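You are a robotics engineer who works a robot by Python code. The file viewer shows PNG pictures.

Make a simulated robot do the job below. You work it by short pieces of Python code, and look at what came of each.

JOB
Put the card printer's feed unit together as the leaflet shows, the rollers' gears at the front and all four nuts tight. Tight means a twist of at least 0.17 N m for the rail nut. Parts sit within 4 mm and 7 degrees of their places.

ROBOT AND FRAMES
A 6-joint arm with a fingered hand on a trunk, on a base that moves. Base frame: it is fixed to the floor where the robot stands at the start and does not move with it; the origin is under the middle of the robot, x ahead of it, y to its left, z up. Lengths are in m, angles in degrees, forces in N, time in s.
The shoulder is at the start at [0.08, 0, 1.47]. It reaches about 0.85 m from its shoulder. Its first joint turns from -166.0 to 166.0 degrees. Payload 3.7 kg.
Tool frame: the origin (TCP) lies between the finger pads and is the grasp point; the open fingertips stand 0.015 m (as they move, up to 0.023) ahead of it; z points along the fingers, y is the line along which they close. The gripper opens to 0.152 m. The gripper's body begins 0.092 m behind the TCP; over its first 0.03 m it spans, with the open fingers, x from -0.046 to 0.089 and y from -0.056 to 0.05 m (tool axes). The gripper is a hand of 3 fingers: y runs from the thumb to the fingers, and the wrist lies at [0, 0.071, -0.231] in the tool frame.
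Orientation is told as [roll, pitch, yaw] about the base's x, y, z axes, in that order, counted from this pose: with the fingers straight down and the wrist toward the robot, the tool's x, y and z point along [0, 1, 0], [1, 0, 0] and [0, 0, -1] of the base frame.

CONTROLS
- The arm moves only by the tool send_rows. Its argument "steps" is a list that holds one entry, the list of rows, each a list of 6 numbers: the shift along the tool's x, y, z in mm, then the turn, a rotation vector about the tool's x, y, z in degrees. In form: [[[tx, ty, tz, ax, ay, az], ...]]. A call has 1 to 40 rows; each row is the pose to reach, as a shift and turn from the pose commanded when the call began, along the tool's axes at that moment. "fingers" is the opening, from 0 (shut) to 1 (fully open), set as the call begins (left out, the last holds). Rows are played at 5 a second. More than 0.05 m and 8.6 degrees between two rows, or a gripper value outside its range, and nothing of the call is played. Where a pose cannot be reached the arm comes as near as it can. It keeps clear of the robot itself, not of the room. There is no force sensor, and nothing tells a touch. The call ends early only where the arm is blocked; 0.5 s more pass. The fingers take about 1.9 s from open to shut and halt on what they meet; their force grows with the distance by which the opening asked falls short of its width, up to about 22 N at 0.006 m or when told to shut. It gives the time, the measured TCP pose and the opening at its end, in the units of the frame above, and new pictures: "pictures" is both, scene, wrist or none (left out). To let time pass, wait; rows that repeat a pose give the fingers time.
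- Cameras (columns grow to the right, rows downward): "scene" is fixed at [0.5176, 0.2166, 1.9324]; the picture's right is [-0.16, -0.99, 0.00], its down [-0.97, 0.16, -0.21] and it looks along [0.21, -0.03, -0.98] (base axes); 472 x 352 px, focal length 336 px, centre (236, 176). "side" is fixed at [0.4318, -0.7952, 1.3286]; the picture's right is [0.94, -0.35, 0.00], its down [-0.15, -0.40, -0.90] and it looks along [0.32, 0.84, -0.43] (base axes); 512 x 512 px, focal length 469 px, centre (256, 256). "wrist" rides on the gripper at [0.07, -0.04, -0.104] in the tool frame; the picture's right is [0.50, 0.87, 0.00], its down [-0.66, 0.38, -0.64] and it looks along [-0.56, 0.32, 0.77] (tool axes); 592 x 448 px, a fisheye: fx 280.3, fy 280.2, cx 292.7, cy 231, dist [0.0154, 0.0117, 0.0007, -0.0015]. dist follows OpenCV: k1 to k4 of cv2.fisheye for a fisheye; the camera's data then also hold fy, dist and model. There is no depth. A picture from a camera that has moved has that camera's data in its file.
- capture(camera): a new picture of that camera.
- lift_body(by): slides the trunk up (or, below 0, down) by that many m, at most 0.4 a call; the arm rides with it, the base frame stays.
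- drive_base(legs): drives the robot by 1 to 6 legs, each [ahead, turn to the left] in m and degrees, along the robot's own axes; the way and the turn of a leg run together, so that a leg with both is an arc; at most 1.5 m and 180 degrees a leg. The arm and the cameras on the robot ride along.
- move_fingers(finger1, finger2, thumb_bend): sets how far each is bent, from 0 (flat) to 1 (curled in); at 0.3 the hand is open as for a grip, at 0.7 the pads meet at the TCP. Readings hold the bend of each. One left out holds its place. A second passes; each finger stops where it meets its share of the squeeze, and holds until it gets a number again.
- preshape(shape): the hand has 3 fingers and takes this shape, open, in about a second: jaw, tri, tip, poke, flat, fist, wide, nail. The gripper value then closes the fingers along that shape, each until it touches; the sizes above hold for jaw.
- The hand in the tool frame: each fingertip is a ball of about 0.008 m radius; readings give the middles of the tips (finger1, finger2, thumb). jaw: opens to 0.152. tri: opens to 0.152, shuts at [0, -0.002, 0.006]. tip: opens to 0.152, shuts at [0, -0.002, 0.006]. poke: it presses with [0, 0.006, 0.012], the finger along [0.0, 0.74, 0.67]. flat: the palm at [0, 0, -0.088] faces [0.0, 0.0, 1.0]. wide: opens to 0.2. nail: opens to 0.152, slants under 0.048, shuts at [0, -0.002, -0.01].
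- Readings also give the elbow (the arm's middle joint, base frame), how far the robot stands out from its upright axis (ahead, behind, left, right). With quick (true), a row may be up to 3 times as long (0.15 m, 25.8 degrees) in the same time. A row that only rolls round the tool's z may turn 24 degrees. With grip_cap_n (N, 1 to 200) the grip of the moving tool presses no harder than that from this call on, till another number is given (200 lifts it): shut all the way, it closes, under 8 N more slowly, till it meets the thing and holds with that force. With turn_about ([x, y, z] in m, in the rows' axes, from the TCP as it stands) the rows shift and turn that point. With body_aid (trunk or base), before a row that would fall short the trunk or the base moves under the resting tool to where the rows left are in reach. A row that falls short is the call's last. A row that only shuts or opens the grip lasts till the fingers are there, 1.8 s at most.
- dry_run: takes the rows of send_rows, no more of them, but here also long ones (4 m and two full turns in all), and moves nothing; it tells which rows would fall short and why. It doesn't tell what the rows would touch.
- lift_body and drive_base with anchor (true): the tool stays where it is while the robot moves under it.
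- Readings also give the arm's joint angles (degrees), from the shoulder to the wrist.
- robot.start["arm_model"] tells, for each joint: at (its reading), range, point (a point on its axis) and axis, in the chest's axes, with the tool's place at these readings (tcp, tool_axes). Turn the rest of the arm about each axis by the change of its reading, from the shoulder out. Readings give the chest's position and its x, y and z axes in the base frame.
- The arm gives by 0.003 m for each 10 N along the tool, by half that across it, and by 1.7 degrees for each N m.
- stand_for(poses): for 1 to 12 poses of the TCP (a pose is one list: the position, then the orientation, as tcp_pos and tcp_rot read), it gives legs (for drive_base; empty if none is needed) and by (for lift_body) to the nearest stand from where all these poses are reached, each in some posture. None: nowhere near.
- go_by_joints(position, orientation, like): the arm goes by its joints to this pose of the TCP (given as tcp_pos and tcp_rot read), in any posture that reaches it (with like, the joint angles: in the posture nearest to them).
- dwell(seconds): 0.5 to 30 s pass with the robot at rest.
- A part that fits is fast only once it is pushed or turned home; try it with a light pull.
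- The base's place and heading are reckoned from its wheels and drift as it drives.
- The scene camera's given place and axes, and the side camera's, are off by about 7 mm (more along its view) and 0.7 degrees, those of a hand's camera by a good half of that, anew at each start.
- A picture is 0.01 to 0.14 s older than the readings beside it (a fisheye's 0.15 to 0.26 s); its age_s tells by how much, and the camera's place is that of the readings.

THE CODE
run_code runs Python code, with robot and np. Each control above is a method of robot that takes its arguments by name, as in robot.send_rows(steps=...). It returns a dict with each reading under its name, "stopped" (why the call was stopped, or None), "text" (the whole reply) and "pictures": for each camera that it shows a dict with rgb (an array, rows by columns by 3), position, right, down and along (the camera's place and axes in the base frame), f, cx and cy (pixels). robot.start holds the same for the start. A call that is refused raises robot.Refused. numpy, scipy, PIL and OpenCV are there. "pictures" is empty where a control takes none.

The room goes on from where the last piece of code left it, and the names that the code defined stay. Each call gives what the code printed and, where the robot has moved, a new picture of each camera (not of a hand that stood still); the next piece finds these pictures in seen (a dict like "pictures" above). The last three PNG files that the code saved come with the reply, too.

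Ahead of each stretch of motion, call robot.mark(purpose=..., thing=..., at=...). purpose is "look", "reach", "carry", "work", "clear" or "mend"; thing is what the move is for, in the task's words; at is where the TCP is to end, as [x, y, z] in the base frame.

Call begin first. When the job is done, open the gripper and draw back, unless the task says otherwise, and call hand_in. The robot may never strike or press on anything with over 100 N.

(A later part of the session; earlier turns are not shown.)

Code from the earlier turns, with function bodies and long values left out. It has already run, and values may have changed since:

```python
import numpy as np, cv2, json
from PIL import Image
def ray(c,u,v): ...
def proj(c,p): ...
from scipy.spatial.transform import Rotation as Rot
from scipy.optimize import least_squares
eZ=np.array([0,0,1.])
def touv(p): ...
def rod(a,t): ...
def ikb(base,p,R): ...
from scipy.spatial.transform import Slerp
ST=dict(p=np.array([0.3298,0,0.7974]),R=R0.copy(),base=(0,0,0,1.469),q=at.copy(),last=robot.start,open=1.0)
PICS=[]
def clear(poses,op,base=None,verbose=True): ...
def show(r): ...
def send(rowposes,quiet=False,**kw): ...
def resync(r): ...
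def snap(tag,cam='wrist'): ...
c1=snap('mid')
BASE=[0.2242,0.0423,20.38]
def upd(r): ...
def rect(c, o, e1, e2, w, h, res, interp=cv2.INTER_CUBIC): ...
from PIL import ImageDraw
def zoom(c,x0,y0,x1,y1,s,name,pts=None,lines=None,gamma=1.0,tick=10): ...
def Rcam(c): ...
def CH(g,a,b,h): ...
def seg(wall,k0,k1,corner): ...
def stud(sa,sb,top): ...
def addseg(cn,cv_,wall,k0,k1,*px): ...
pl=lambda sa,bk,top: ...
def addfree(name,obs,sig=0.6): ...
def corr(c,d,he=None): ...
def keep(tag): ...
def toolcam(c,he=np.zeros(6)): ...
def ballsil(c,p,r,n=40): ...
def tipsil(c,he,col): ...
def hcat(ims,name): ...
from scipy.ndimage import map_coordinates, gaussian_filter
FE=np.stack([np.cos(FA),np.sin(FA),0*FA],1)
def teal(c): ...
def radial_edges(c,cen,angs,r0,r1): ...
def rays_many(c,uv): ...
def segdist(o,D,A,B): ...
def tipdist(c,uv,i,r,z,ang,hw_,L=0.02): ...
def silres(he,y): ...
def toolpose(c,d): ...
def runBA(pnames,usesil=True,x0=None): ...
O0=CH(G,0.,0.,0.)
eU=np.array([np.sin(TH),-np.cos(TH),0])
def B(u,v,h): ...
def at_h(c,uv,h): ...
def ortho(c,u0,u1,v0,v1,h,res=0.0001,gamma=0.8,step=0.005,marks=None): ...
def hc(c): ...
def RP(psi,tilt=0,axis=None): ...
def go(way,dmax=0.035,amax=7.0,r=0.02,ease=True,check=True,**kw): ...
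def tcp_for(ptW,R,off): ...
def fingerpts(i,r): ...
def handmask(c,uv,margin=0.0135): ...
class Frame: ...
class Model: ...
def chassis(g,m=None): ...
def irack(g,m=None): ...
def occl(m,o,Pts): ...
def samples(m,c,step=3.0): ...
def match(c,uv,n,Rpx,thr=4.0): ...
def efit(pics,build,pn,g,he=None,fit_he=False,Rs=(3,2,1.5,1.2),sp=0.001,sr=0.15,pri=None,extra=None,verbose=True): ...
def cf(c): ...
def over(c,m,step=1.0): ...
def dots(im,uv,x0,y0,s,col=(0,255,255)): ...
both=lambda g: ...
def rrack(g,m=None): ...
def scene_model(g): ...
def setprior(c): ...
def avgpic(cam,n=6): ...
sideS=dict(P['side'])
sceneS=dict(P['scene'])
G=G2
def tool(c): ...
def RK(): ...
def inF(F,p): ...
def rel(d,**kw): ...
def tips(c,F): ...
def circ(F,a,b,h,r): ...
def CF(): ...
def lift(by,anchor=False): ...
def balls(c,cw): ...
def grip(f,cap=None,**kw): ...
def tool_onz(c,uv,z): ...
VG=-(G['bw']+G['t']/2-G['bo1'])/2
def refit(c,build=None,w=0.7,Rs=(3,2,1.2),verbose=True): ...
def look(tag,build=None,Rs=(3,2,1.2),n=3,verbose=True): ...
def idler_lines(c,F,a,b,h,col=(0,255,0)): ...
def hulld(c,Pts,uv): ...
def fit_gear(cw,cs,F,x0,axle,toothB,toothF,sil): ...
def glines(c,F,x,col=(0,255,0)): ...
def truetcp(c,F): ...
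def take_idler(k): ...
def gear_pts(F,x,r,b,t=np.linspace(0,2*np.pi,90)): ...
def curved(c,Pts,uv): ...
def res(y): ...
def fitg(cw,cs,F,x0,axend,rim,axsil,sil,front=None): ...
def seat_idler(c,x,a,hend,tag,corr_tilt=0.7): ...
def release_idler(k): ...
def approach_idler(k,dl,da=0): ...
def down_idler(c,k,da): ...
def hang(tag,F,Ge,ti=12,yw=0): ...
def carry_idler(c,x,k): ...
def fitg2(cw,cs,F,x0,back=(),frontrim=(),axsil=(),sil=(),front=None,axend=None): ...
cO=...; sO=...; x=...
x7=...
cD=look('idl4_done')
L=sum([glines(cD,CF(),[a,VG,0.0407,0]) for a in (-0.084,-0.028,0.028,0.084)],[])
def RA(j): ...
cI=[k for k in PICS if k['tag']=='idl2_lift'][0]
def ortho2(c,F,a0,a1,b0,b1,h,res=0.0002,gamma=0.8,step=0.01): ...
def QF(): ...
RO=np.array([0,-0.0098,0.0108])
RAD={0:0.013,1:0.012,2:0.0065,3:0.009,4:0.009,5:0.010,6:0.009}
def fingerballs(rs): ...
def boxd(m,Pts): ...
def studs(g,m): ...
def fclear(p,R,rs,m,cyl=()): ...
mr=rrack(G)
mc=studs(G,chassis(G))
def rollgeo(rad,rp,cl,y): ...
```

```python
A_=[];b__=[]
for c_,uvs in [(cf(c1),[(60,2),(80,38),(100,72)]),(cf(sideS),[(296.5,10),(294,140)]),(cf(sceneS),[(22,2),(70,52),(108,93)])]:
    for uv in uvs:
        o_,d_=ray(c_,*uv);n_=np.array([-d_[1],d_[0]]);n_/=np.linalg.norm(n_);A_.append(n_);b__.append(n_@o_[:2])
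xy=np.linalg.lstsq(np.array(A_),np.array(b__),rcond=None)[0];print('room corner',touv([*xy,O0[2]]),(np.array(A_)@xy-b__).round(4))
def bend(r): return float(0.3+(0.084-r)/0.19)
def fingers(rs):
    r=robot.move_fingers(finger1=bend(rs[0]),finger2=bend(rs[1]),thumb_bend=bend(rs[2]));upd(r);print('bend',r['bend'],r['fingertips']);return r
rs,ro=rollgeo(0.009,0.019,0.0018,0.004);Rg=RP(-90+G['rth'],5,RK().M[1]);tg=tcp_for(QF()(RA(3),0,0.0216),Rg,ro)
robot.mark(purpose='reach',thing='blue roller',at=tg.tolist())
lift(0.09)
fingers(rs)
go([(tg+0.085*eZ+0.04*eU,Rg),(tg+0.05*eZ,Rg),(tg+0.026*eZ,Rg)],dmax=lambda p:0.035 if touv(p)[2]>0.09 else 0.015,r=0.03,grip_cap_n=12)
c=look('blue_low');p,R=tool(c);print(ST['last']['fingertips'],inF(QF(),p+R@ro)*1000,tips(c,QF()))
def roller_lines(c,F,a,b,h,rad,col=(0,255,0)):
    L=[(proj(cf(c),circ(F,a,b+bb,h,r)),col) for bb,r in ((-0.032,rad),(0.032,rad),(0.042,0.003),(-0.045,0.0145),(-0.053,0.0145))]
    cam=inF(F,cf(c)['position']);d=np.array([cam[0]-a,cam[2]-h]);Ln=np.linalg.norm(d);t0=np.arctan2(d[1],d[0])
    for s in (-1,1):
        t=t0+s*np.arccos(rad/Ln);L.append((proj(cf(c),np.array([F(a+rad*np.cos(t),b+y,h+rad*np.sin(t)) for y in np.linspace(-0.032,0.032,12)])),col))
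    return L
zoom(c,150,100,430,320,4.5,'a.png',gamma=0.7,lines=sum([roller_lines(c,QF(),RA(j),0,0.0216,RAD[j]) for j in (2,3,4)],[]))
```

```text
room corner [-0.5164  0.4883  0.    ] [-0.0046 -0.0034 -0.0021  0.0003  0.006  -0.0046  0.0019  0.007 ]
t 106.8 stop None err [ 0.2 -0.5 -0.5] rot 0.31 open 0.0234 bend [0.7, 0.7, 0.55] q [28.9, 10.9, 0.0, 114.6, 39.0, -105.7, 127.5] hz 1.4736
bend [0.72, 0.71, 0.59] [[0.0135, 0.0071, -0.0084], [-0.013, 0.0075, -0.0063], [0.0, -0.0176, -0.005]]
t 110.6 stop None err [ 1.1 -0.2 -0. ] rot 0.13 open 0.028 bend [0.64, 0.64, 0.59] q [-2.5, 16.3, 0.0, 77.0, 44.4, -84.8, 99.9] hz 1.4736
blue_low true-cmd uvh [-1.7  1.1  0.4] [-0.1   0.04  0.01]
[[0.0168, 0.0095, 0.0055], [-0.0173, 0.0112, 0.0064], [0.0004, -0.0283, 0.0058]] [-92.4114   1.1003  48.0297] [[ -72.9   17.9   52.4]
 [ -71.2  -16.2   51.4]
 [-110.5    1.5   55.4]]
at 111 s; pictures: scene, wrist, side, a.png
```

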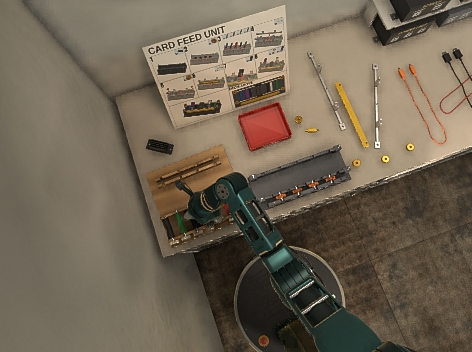

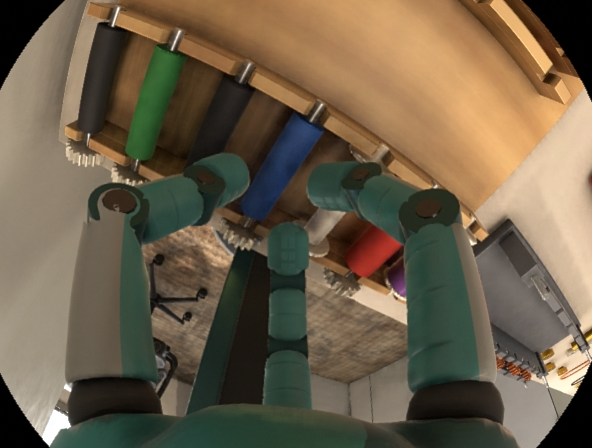

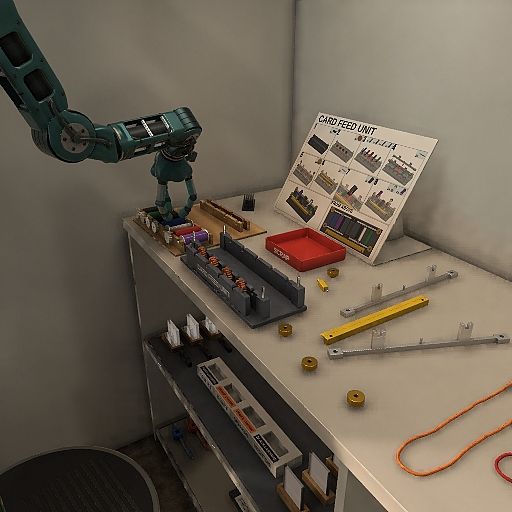

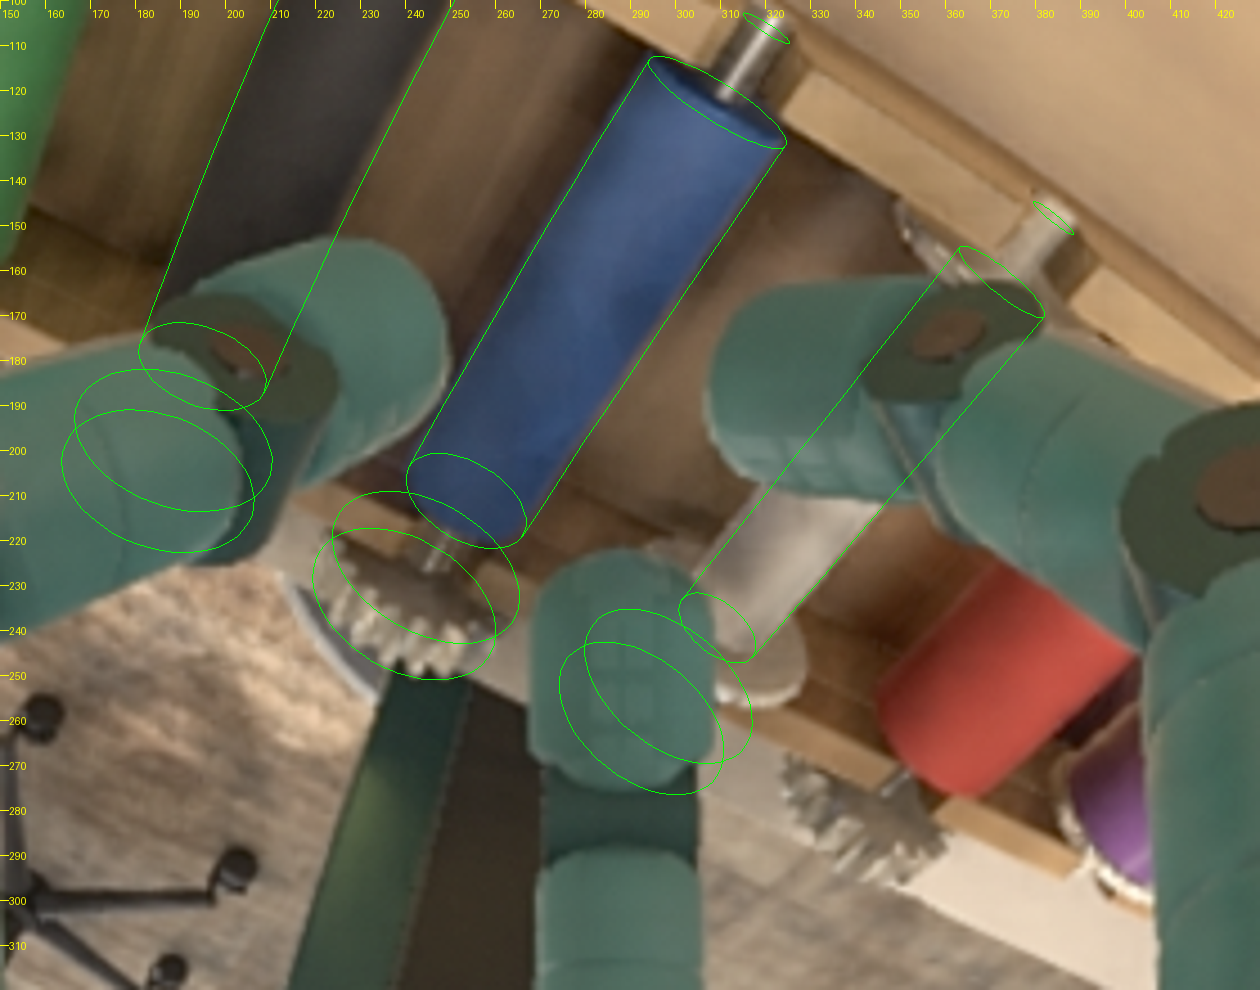

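```python
def fingerpts(i,r,z=0.006):
    b=0.3+(0.084-r)/0.19;x=b-0.3
    th=np.radians([25-48.5*x,20-132*x,15-191*x]);Ls=[0.055,0.036,0.020]
    P_=[np.array([0.042,-0.094])]
    for t,L in zip(th,Ls): P_.append(P_[-1]+L*np.array([np.sin(t),np.cos(t)]))
    P_=np.array(P_);P_[:,0]+=(r-P_[-1,0])*np.array([0,.5,.8,1]);P_[:,1]+=(z-P_[-1,1])*np.array([0,.3,.8,1]);return P_[:,:1]*FE[i]+P_[:,1:]*eZ
def offs(c): 
    p,R=tool(c);return p-c['cp']
def pick_roller(c,j,rs,ro,R,name,place_at):
    off=offs(c);tg=tcp_for(QF()(RA(j),0,0.0214),R,ro)-off
    print(fclear(tg+off,R,rs,mr,[(k,QF(),RA(k),0.0214,RAD[k]) for k in (j-1,j,j+1) if k in INRACK]))
    go([(tg+0.016*eZ,R),(tg,R)],dmax=0.006,amax=3,r=0.004)
    c1_=look(name+'_down');p,Rr=tool(c1_);print(inF(QF(),p+Rr@ro)*1000,tips(c1_,QF()))
    assert abs(inF(QF(),p+Rr@ro)[2]-0.0214)<0.003
    fingers([rs[0]-0.008,rs[1]-0.008,rs[2]-0.008])
    c2_=look(name+'_shut');print(tips(c2_,QF()))
    robot.mark(purpose='carry',thing=name+' roller',at=place_at.tolist())
    p0=ST['p'].copy();r=send([(p0+h*eZ,R) for h in (0.002,0.006,0.013,0.021,0.029,0.034)]);print(r['fingertips'])
    c3_=look(name+'_lift');p,Rr=tool(c2_);Ro=Rr.T@(QF()(RA(j),0,0.0214)-p);p,Rr=tool(c3_);g=inF(QF(),p+Rr@Ro);print(Ro*1000,g*1000)
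    hcat([zoom(c2_,200,110,380,290,4,None,gamma=0.7,lines=roller_lines(c2_,QF(),RA(j),0,0.0214,RAD[j])),zoom(c3_,200,110,380,290,4,None,gamma=0.7,lines=roller_lines(c3_,QF(),*g,RAD[j]))],'a.png')
    INRACK.remove(j);return c3_,Ro
INRACK=[0,1,2,3,4,5,6]
rs,ro=rollgeo(0.009,0.019,0.0018,0.0035);print(rs,ro)
cL,Ro=pick_roller(c,3,rs,ro,RP(-90+G['rth'],3,RK().M[1]),'blue',CF()(-0.103,0,0.051))
```

```text
(0.019, 0.019, 0.028699999999999996) [ 0.     -0.0096  0.0095]
{'box': [-0.6, -0.6, 25.6], 2: [2.8, 2.8, 44.1], 3: [1.9, 1.9, 1.9], 4: [41.8, 41.8, 1.3]}
t 112.5 stop None err [0.5 4.3 3.6] rot 0.37 open 0.0269 bend [0.64, 0.64, 0.59] q [-3.7, 17.0, 0.0, 70.9, 42.7, -80.1, 97.2] hz 1.4726
blue_down true-cmd uvh [-4.7  1.3  2.6] [ 0.3   0.07 -0.04]
[-93.8782   0.4225  23.5909] [[ -74.5   16.3   25.8]
 [ -73.   -16.9   25.5]
 [-112.4    0.8   28.3]]
bend [0.67, 0.67, 0.62] [[0.0119, 0.007, 0.0069], [-0.0112, 0.0066, 0.0061], [0.0003, -0.0231, 0.0064]]
blue_shut true-cmd uvh [-1.4  0.8  0.3] [-0.37  0.16 -0.1 ]
[[ -73.8   11.6   22.9]
 [ -74.2  -11.5   23.8]
 [-103.9    0.1   25.1]]
t 115.6 stop None err [0.6 0.2 0.8] rot 0.27 open 0.0162 bend [0.67, 0.67, 0.63] q [-3.4, 16.2, 0.0, 78.9, 42.2, -85.8, 102.0] hz 1.4731
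[[0.0113, 0.0064, 0.0068], [-0.0119, 0.0068, 0.0083], [-0.0002, -0.0229, 0.0073]]
blue_lift true-cmd uvh [-1.9  0.9 -0.5] [ 0.01  0.08 -0.11]
[ 0.2962 -9.8454  9.3803] [-91.3174   0.2081  54.6603]
at 116 s; pictures: scene, wrist, side, a.png
```

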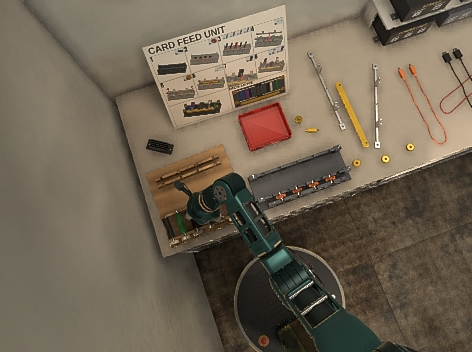

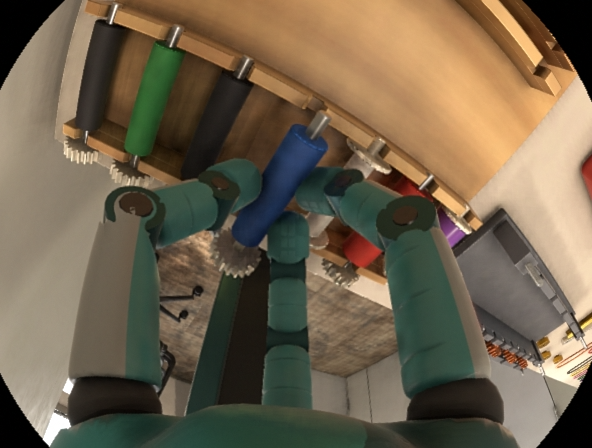

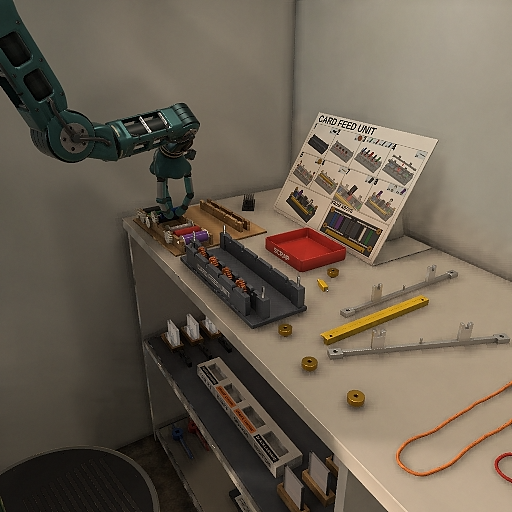

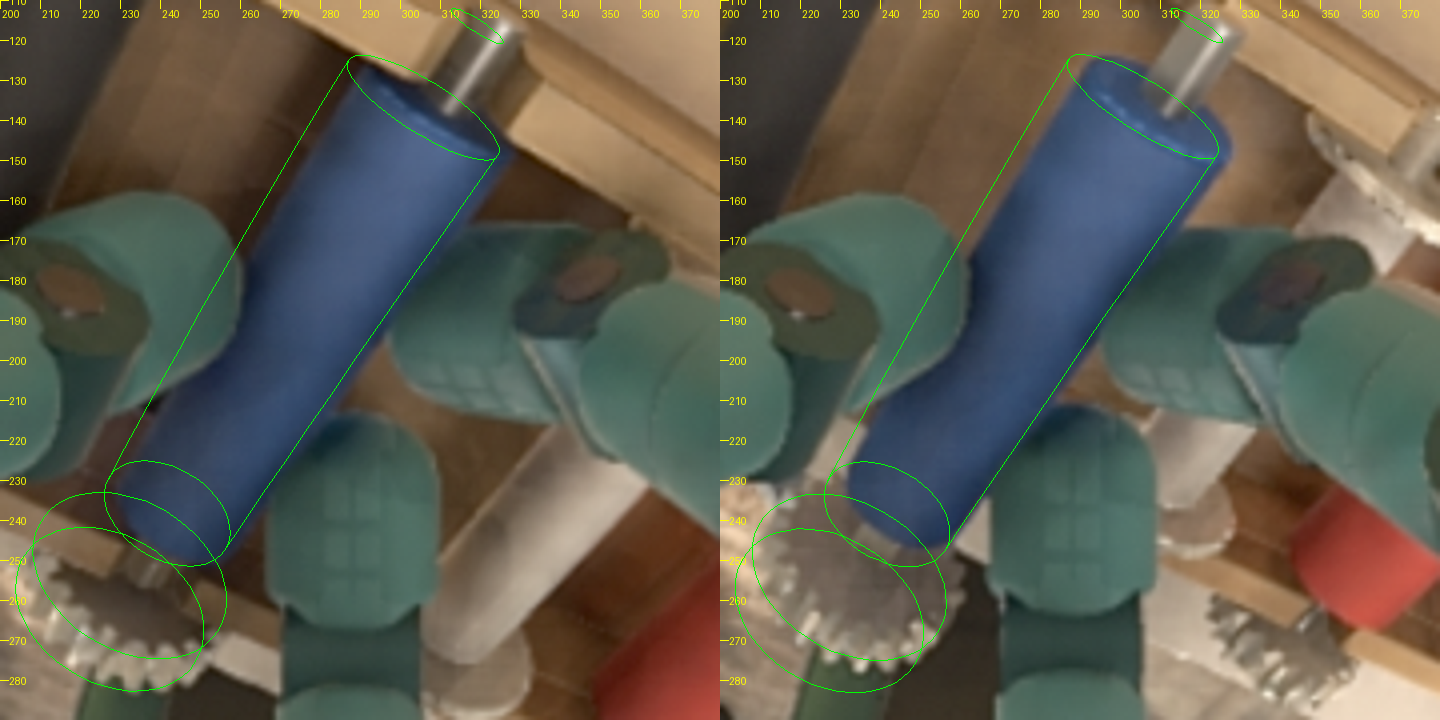

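```python
def roller_frame(F,x):
    Rr=rod(eZ,np.radians(x[4]))@rod(np.array([1.,0,0]),np.radians(x[3]))  # pitch>0: back end up
    return F(*x[:3]),Rr.T@F.M
def cyl_samples(c,F,x,parts):
    o,M=roller_frame(F,x);cam=(np.array(c['position'])-o)@M.T;Ln=np.hypot(cam[0],cam[2]);t0=np.arctan2(cam[2],cam[0]);Q=[];T=[]
    for kind,b0,b1,r,n in parts:
        if kind=='sil':
            for s in (-1,1):
                t=t0+s*np.arccos(r/Ln)
                for y in np.linspace(b0,b1,n): Q.append((r*np.cos(t),y,r*np.sin(t)));T.append((0,1,0))
        else:
            for t in t0+np.radians(np.linspace(-b1,b1,n)): Q.append((r*np.cos(t),b0,r*np.sin(t)));T.append((-np.sin(t),0,np.cos(t)))
    return o+np.array(Q)@M,np.array(T)@M
def roller_parts(rad,side=False):
    if side: return [('sil',-0.029,0.029,rad,14)]
    return [('sil',-0.029,0.029,rad,26),('arc',0.032,75,rad,9),('arc',-0.032,75,rad,9),('sil',0.035,0.041,0.003,3)]
def fit_roller(pics,F,x0,rad,sig=(0.002,0.003,0.002,3,2),parts=roller_parts,Rs=(6,3,1.5)):
    x=np.array(x0,float)
    for Rp in Rs:
        Ms=[]
        for c in pics:
            cc_=cf(c);w=bool(c.get('model'));Q,T=cyl_samples(cc_,F,x,parts(rad,not w));uv=proj(cc_,Q);tg=proj(cc_,Q+T*1e-4)-uv;tg/=np.linalg.norm(tg,axis=1,keepdims=True);n=np.stack([-tg[:,1],tg[:,0]],1)
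            q,ok=match(c,uv,n,Rp if w else max(Rp/3,1.2));Tl=teal(c);A=np.asarray(c['rgb']).astype(float)
            isf=((Tl>0.12)&(A[...,2]>A[...,0]*1.12)&(A[...,2]<A[...,1]*1.08)&(A[...,2]>0.72*A[...,1])).astype(float)
            for s in (-2,0,2):
                qq=q+n*s*(1 if w else 0.6);ok&=map_coordinates(isf,[qq[:,1]-.5,qq[:,0]-.5],order=1)<0.3
            Ms.append((cc_,w,q,n,ok))
        def res(y):
            xx=y*[1e-3,1e-3,1e-3,1,1];r=[]
            for cc_,w,q,n,ok in Ms:
                Q,T=cyl_samples(cc_,F,xx,parts(rad,not w));e=((proj(cc_,Q)-q)*n).sum(1)[ok]/0.5;r.append(np.sign(e)*np.sqrt(2*np.log1p(e*e/2))*0.6)
            return np.r_[np.concatenate(r),(xx-x0)/sig]
        x=(least_squares(lambda y:res(y-1000),x*[1e3,1e3,1e3,1,1]+1000,diff_step=1e-5).x-1000)*[1e-3,1e-3,1e-3,1,1]
    print('roller',(x*[1e3,1e3,1e3,1,1]).round(1),[int(m[4].sum()) for m in Ms]);return x
def rlines(c,F,x,rad,col=(0,255,0),extra=((0.042,0.003),(-0.045,0.0148),(-0.053,0.0148))):
    o,M=roller_frame(F,x);F2=Frame(0,0,0);F2.o=o;F2.M=M
    L=[(proj(cf(c),circ(F2,0,bb,0,r)),col) for bb,r in ((-0.032,rad),(0.032,rad))+tuple(extra)]
    Q,T=cyl_samples(cf(c),F,x,[('sil',-0.032,0.032,rad,10)]);uv=proj(cf(c),Q);return L+[(uv[:10],col),(uv[10:],col)]
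def sidepic():
    s=avgpic('side',6);s['d']=sideS['d'];return s
def show_roller(c,s,F,x,rad,name='a.png',**kw):
    u,v=proj(cf(s),F(*x[:3]))[0].astype(int)
    hcat([zoom(c,190,95,350,300,4,None,gamma=0.65,lines=rlines(c,F,x,rad,**kw)),zoom(s,u-38,v-26,u+32,v+26,12,None,gamma=0.6,lines=rlines(s,F,x,rad,**kw))],name)
def carry_roller(Ro,a,rad,tilt,name,hc=0.092):
    F=CF();Rn=RP(-90+G['cth'],tilt,F.M[1]);off=np.array([-0.001,-0.0005,0])@F.M
    pp=tcp_for(F(a,0,0.066),Rn,Ro)-off;st=ST['p']+ST['R']@Ro;u0=touv(st)[0]
    Rm=Slerp([0,1],Rot.from_matrix([ST['R'],Rn]))(0.35).as_matrix()
    way=[(tcp_for(B(u0+0.015,-0.01,hc-0.01),ST['R'],Ro),ST['R']),(tcp_for(B(-0.17,-0.003,hc),Rm,Ro),Rm),(pp+(hc-0.066 if a<-0.1 else 0.016)*eZ-(0.004 if a<-0.1 else 0.015)*eU,Rn),(pp,Rn)]
    if a>-0.1: way.insert(2,(tcp_for(B(-0.11,0,hc),Rm,Ro),Rm))
    if u0>-0.22: way.pop(1)
    r=go(way,dmax=0.028,amax=5,r=0.02);c=look(name+'_over');s=sidepic();p,R=tool(c);g=inF(F,p+R@Ro);print(g*1000)
    x=fit_roller([c,s],F,[*g,0,0],rad);show_roller(c,s,F,x,rad);return c,x
cO,x=carry_roller(Ro,-0.112,0.009,0,'blue')
```

```text
t 118.3 stop None err [1.2 0.3 0.4] rot 0.22 open 0.0151 bend [0.68, 0.66, 0.63] q [26.0, 19.2, 0.0, 77.5, 40.1, -105.1, 82.7] hz 1.4731
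blue_over true-cmd uvh [-1.4  1.1  1.3] [0.29 0.3  0.15]
[-112.492     1.5984   67.3659]
roller [-111.2    2.1   65.2    0.1   -2. ] [44, 8]
at 118 s; pictures: scene, wrist, side, a.png
```

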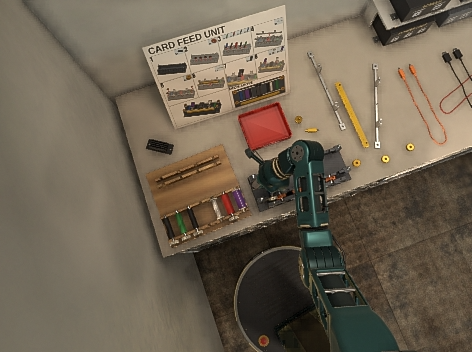

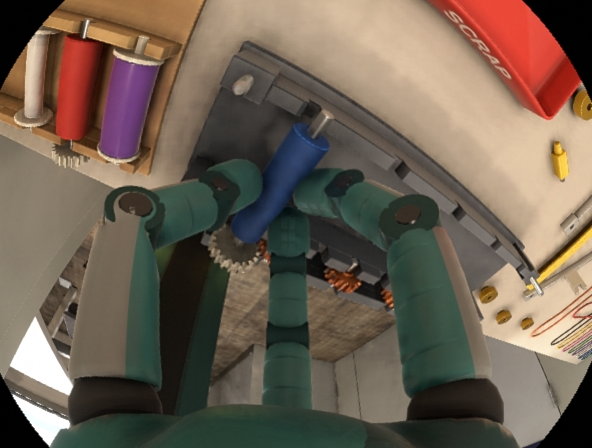

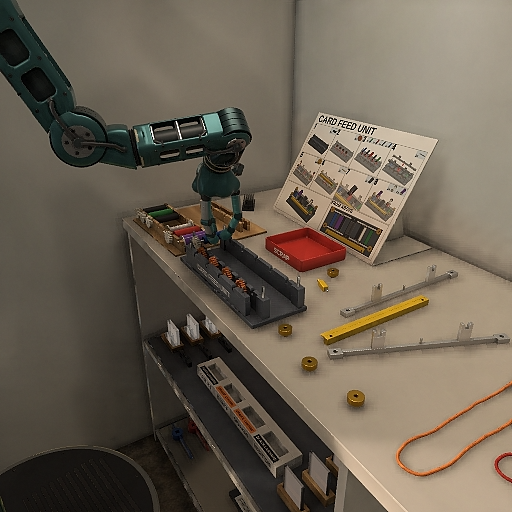

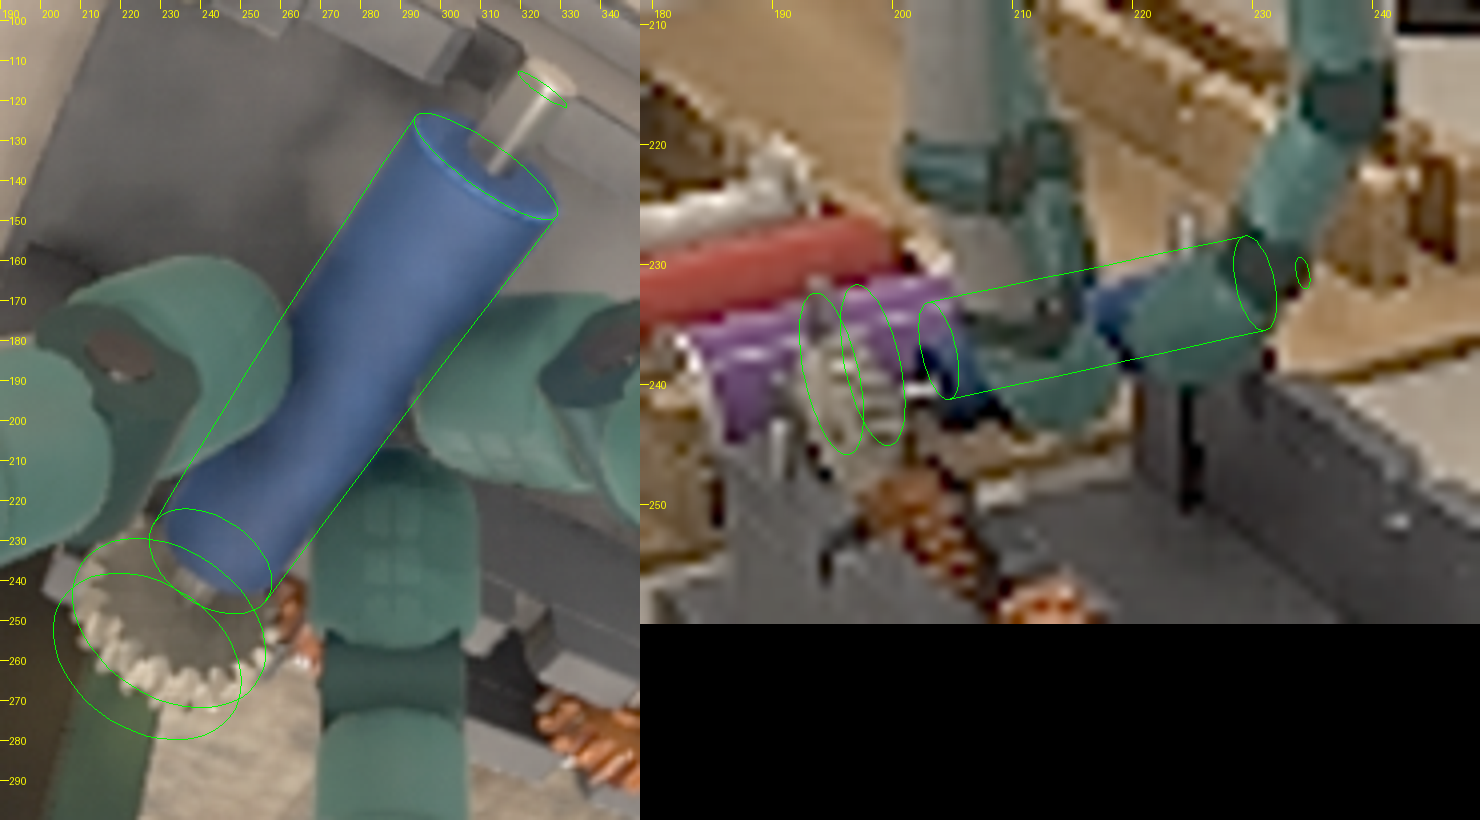

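```python
def roller_parts(rad,side=False):
    if side: return [('sil',-0.029,0.029,rad,14),('sil',-0.052,-0.046,0.0145,3)]
    return [('sil',-0.029,0.029,rad,26),('arc',0.032,75,rad,9),('arc',-0.032,70,rad,9),('sil',0.035,0.041,0.003,3)]
sO=sidepic()
p,R=tool(cO);g=inF(CF(),p+R@Ro)
x=fit_roller([cO,sO],CF(),[g[0]+0.001,g[1],g[2]-0.002,8,-1.5],0.009,Rs=(4,2.5,1.5));show_roller(cO,sO,CF(),x,0.009)
```

```text
roller [-110.8    1.9   63.2    5.4   -0.7] [41, 10]
at 118 s; pictures: a.png
```

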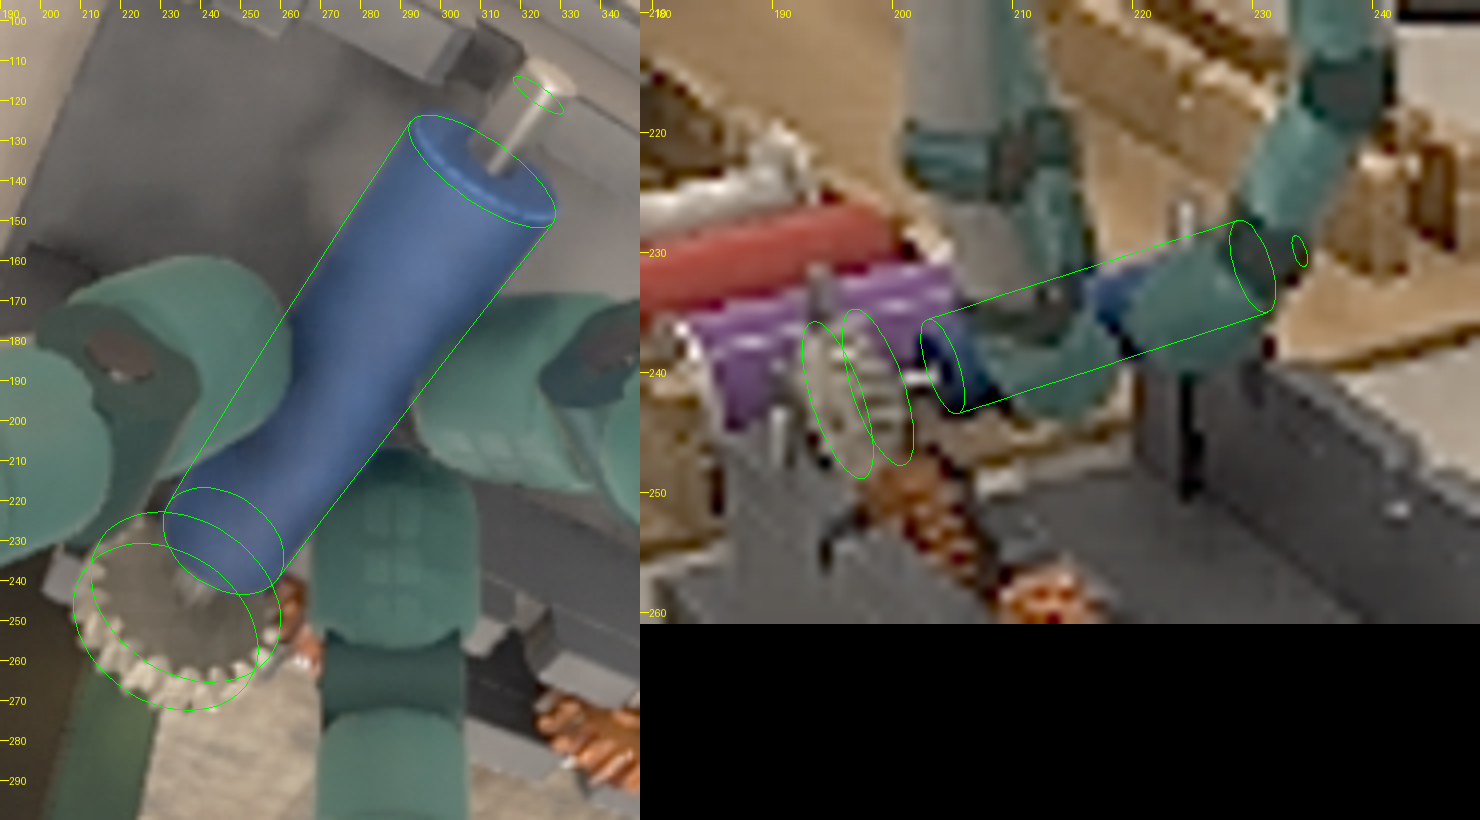

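```python
def seat_roller(c,x,a,rad,name,hend=0.042,kp=0.9,h1=0.052,F=None,parts=None,extra=None,hs=None):
    F=F or CF();p,R=tool(c);Ro=R.T@(F(*x[:3])-p);off=p-ST['p'];kw={} if parts is None else dict(parts=parts)
    Rn=rod(F.M[0],np.radians(-x[3]*kp))@rod(eZ,np.radians(-x[4]))@ST['R'];Rt_=Rn@ST['R'].T@R
    P1=tcp_for(F(a,0,h1),Rt_,Ro)-off
    go([(P1+(x[2]-h1-0.002)*eZ,Rn),(P1,Rn)],dmax=0.005,amax=3,r=0.003)
    c=look(name+'_a');s=sidepic();p,R=tool(c);g=inF(F,p+R@Ro);x=fit_roller([c,s],F,[*g,x[3]*(1-kp),0],rad,Rs=(3,2,1.5),**kw)
    blocked=(offs(c)-off)[2]>0.0025
    if not blocked and abs(x[0]-a)<0.003:
        Ro=R.T@(F(*x[:3])-p)
        rel(np.array([a-x[0],-x[1]*0.7,hend-x[2]])@F.M,dmax=0.004)
        c=look(name+'_b');s=sidepic();p,R=tool(c);g=inF(F,p+R@Ro);x=fit_roller([c,s],F,[*g,x[3]*0.5,0],rad,Rs=(3,2,1.5),**kw)
    else: print('BLOCKED/OFF')
    show_roller(c,s,F,x,rad,**({} if extra is None else dict(extra=extra)));return c,x
c,x=seat_roller(cO,x,-0.112,0.009,'blue')
```

```text
t 119.7 stop None err [ 1.1  0.8 -0.2] rot 0.29 open 0.015 bend [0.68, 0.66, 0.63] q [25.0, 22.7, 0.0, 69.5, 38.9, -104.8, 82.9] hz 1.4733
blue_a true-cmd uvh [-2.   0.7  0.2] [ 0.28  0.17 -0.1 ]
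roller [-112.4   -0.3   50.4    1.8   -0.2] [44, 8]
t 120.6 stop None err [0.  0.  0.1] rot 0.29 open 0.015 bend [0.68, 0.66, 0.63] q [25.0, 22.9, 0.0, 67.4, 38.6, -103.3, 81.6] hz 1.4733
blue_b true-cmd uvh [-2.4  0.4  0.3] [ 0.16  0.14 -0.14]
roller [-112.6    0.9   42.9    1.3   -0.1] [43, 9]
at 121 s; pictures: scene, wrist, side, a.png
```

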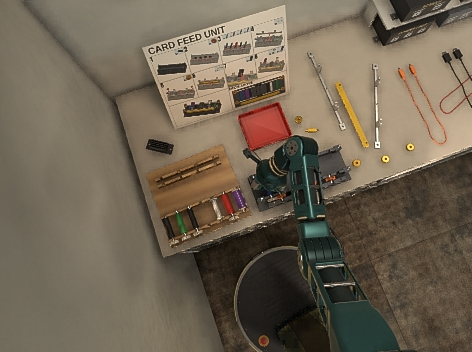

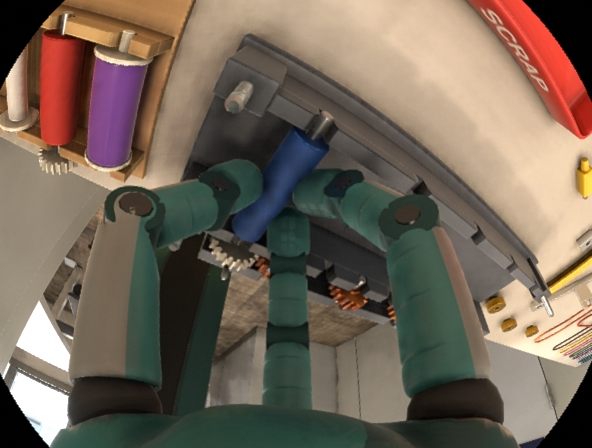

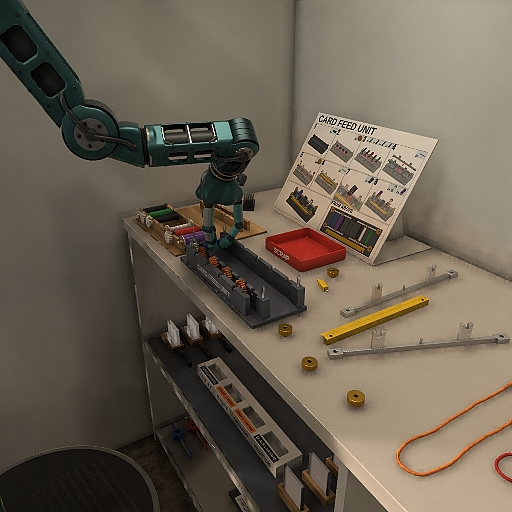

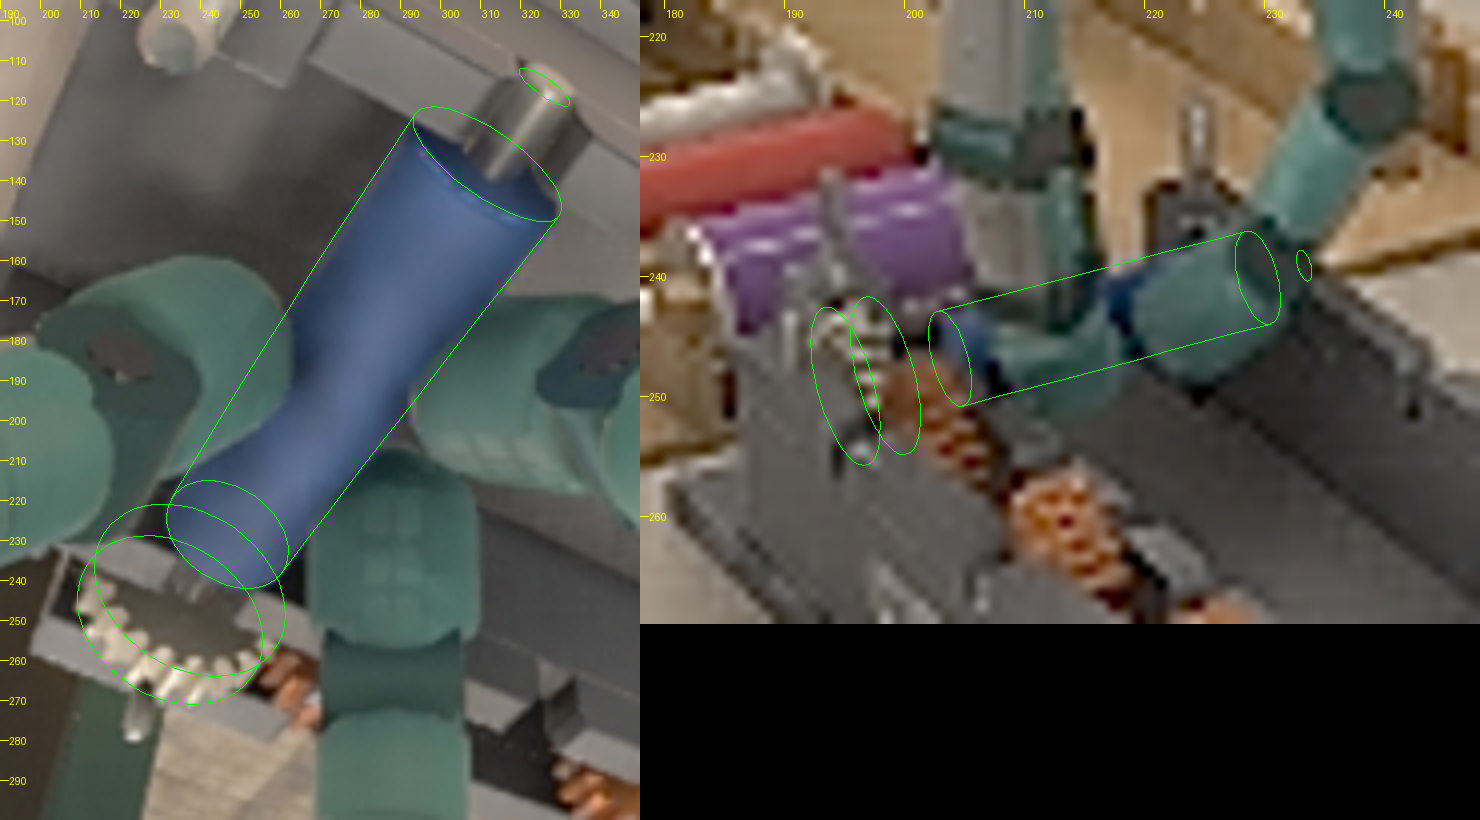

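```python
def leave_roller(a,rad,name,rs_open,F=None):
    F=F or CF()
    robot.mark(purpose='clear',thing=name+' roller',at=(ST['p']+0.045*eZ).tolist())
    fingers(rs_open)
    go([(ST['p']+0.02*eZ,ST['R']),(ST['p']+0.045*eZ-0.008*eU,RP(-92,0))],dmax=0.02,r=0.01)
    c=look(name+'_done');x=fit_roller([c],F,[a,0,0.0407,0,0],rad,sig=(0.002,0.002,0.002,2,2),Rs=(3,2,1.5))
    return zoom(c,180,70,380,280,3.6,None,gamma=0.65,lines=rlines(c,F,[a,0,0.0407,0,0],rad))
def approach_roller(j,ro,Rg,name,cap=16,h=0.024):
    tg=tcp_for(QF()(RA(j),0,0.0214),Rg,ro);off=np.array([-0.0017,0.001,0.0003])@QF().M
    robot.mark(purpose='reach',thing=name+' roller',at=tg.tolist())
    go([(B(-0.15,-0.003,0.1),RP(-90,3)),(tg+0.06*eZ+0.015*eU,Rg),(tg+h*eZ-off,Rg)],dmax=lambda p:0.035 if touv(p)[2]>0.075 else 0.015,r=0.03,grip_cap_n=cap)
    c=look(name+'_low');p,R=tool(c);print(ST['last']['fingertips'],inF(QF(),p+R@ro)*1000);return c
rs,ro=rollgeo(0.009,0.016,0.0013,0.002);ro[0]=0.002;print(rs,ro)
Rg=RP(-90+G['rth'],5,RK().M[1])
print(fclear(tcp_for(QF()(RA(4),0,0.0214),Rg,ro),Rg,rs,mr,[(k,QF(),RA(k),0.0214,RAD[k]) for k in (4,5)]))
imD=leave_roller(-0.112,0.009,'blue',rs)
c=approach_roller(4,ro,Rg,'black')
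x=fit_roller([c],QF(),[RA(4),0,0.0214,0,0],0.009,sig=(0.002,0.002,0.0004,0.3,0.5),Rs=(3,2,1.5))
hcat([imD,zoom(c,180,70,380,280,3.6,None,gamma=0.6,lines=rlines(c,QF(),x,0.009))],'a.png')
```

```text
(0.016, 0.016, 0.029199999999999997) [ 0.002  -0.0106  0.008 ]
{'box': [-0.1, -3.2, 23.6], 4: [1.2, 1.2, 1.2], 5: [40.2, 40.2, 0.6]}
bend [0.65, 0.62, 0.58] [[0.0162, 0.0103, 0.0057], [-0.0196, 0.0107, 0.0093], [0.0001, -0.0309, 0.0067]]
t 123.4 stop None err [ 0.8  0.3 -0.2] rot 0.24 open 0.0286 bend [0.65, 0.65, 0.58] q [24.9, 18.1, 0.0, 84.9, 41.4, -107.7, 89.1] hz 1.4733
blue_done true-cmd uvh [-1.3  0.1  0.9] [0.07 0.22 0.03]
roller [-112.7    1.4   42.3   -0.5   -0.3] [74]
t 125.9 stop None err [0.7 1.5 0.6] rot 0.08 open 0.0286 bend [0.65, 0.65, 0.58] q [-8.2, 17.4, 0.0, 74.0, 43.5, -79.5, 102.8] hz 1.4733
black_low true-cmd uvh [-2.6  0.1  0.7] [-0.   -0.15 -0.09]
[[0.0162, 0.0103, 0.0057], [-0.0161, 0.0083, 0.0062], [0.0001, -0.0309, 0.0067]] [-131.6773   -0.8144   45.7847]
roller [-131.5    0.3   21.1    0.1    0. ] [74]
at 126 s; pictures: scene, wrist, side, a.png
```

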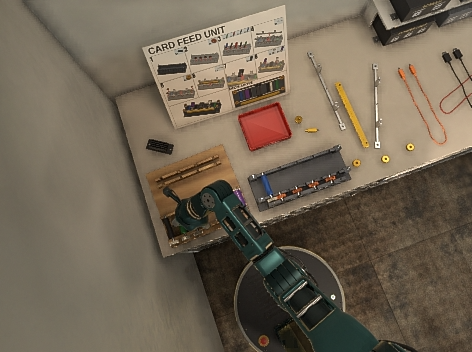

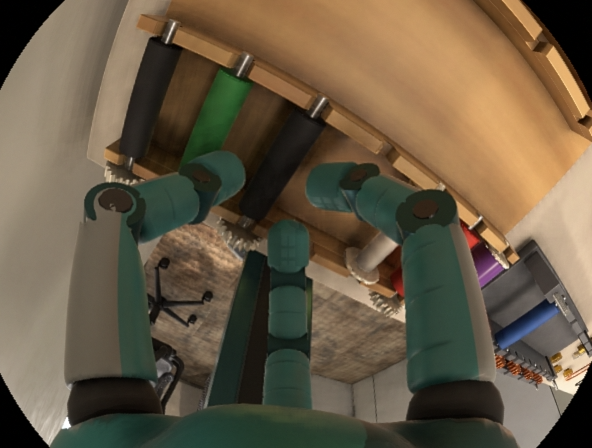

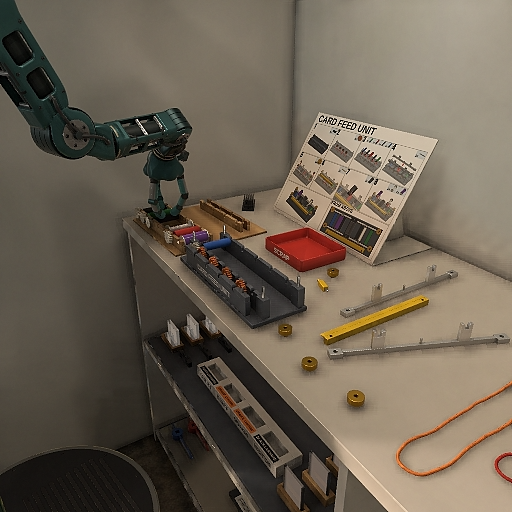

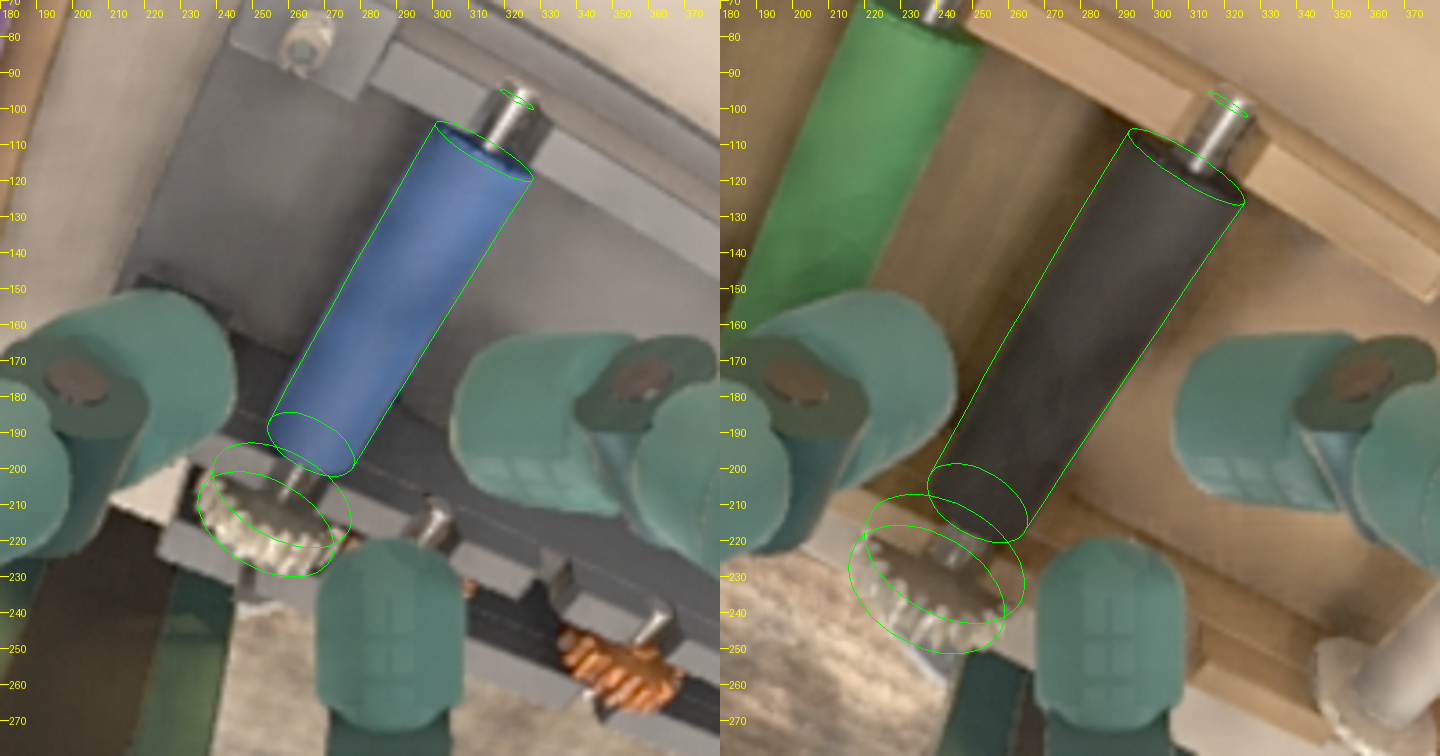

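```python
def rs_now(): return [float(np.hypot(t[0],t[1])) for t in ST['last']['fingertips']]
FL=[]
mr2=rrack(G);mr2.Bx=mr2.Bx[:-1]
for j in (0,2):
    for sb in (-1,1):
        for dx,dh in ((0.0148,0.004),(0.0125,0.008),(0.008,0.0125),(0.004,0.0148)): mr2.box(QF(),RA(j)-dx,RA(j)+dx,sb*0.0305,sb*0.0335,0.01,0.0214+dh,top=False)
def best_grip(j,rs,tilts=range(-8,15,2),need=0.6,nb=None,m=None,bs=(0,)):
    best=[]
    for ti in tilts:
        R=RP(-90+G['rth'],ti,RK().M[1])
        for y in np.arange(0,0.0105,0.0005):
            for yy in np.arange(-0.016,-0.005,0.0005):
                ro=np.array([0,yy,0.006+y]);f=fclear(tcp_for(QF()(RA(j),0,0.0214),R,ro),R,rs,m or mr2,[(k,QF(),RA(k),0.0214,RAD[k]) for k in (j-1,j,j+1) if k in INRACK])
                mn=min(min(v) for v in f.values())
                if mn>=need: best.append((round(y,4),abs(f[j][0]-f[j][2]),ti,ro,f))
            if best and best[-1][2]==ti: break
    best.sort(key=lambda b:b[:2]);return best[0]
rs=rs_now();b=best_grip(4,rs,tilts=range(-2,9,2),need=0.3);print(rs,b)
def pick_roller(c,j,rs,ro,R,name,place_at,da=0):
    off=offs(c);tg=tcp_for(QF()(RA(j)+da,0,0.0214),R,ro)-off
    go([(tg+0.016*eZ,R),(tg,R)],dmax=0.006,amax=3,r=0.004)
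    c1_=look(name+'_down');p,Rr=tool(c1_);print(inF(QF(),p+Rr@ro)*1000)
    assert abs(inF(QF(),p+Rr@ro)[2]-0.0214)<0.003
    fingers([min(rs[0]-0.007,0.010)]*2+[rs[2]-0.011])
    c2_=look(name+'_shut');print(tips(c2_,QF()))
    robot.mark(purpose='carry',thing=name+' roller',at=place_at.tolist())
    p0=ST['p'].copy();r=send([(p0+h*eZ,R) for h in (0.002,0.006,0.013,0.021,0.029,0.034)]);print(r['fingertips'])
    c3_=look(name+'_lift');p,Rr=tool(c2_);Ro=Rr.T@(QF()(RA(j)+da,0,0.0214)-p);p,Rr=tool(c3_);g=inF(QF(),p+Rr@Ro);print(Ro*1000,g*1000)
    s=sidepic();x=fit_roller([c3_,s],QF(),[*g,2,0],RAD[j],Rs=(5,2.5,1.5));show_roller(c3_,s,QF(),x,RAD[j])
    INRACK.remove(j);return c3_,Rr.T@(QF()(*x[:3])-p),x
cL,Ro,xL=pick_roller(c,4,rs,b[3],RP(-90+G['rth'],b[2],RK().M[1]),'black',CF()(-0.047,0,0.051),da=-0.0005)
```

```text
[0.019197135202941088, 0.01811353085403285, 0.03090016181187406] (np.float64(0.004), 4.6000000000000005, 0, array([ 0.   , -0.013,  0.01 ]), {'box': [1.1, 1.2, 25.6], 4: [5.4, 4.9, 0.8], 5: [44.2, 43.7, 0.5]})
t 127.4 stop None err [0.9 0.7 0.2] rot 0.54 open 0.0286 bend [0.65, 0.65, 0.58] q [-10.1, 19.2, 0.0, 67.8, 39.3, -75.8, 102.1] hz 1.4733
black_down true-cmd uvh [-0.4  0.3 -0.1] [-0.22  0.3  -0.05]
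[-129.1825    0.121    20.6617]
bend [0.67, 0.68, 0.63] [[0.0112, 0.0051, 0.0063], [-0.0105, 0.006, 0.0055], [-0.0006, -0.0224, 0.0067]]
black_shut true-cmd uvh [-1.2 -0.6 -1. ] [0.25 0.1  0.06]
[[-111.9   10.5   23.5]
 [-111.   -11.2   24.2]
 [-139.4   -1.3   23.1]]
t 130.2 stop None err [2.1 1.3 2.3] rot 0.23 open 0.0162 bend [0.68, 0.68, 0.62] q [-10.4, 18.7, 0.0, 76.3, 37.9, -82.1, 107.6] hz 1.4733
[[0.0112, 0.0051, 0.0063], [-0.0105, 0.006, 0.0055], [-0.0003, -0.0236, 0.0062]]
black_lift true-cmd uvh [-0.1  0.6 -2.5] [-0.12  0.06 -0.  ]
[  0.6796 -14.3231   8.3502] [-130.0543    1.1321   53.8744]
roller [-129.9    2.4   54.8    1.3    0.9] [14, 10]
at 130 s; pictures: scene, wrist, side, a.png
```

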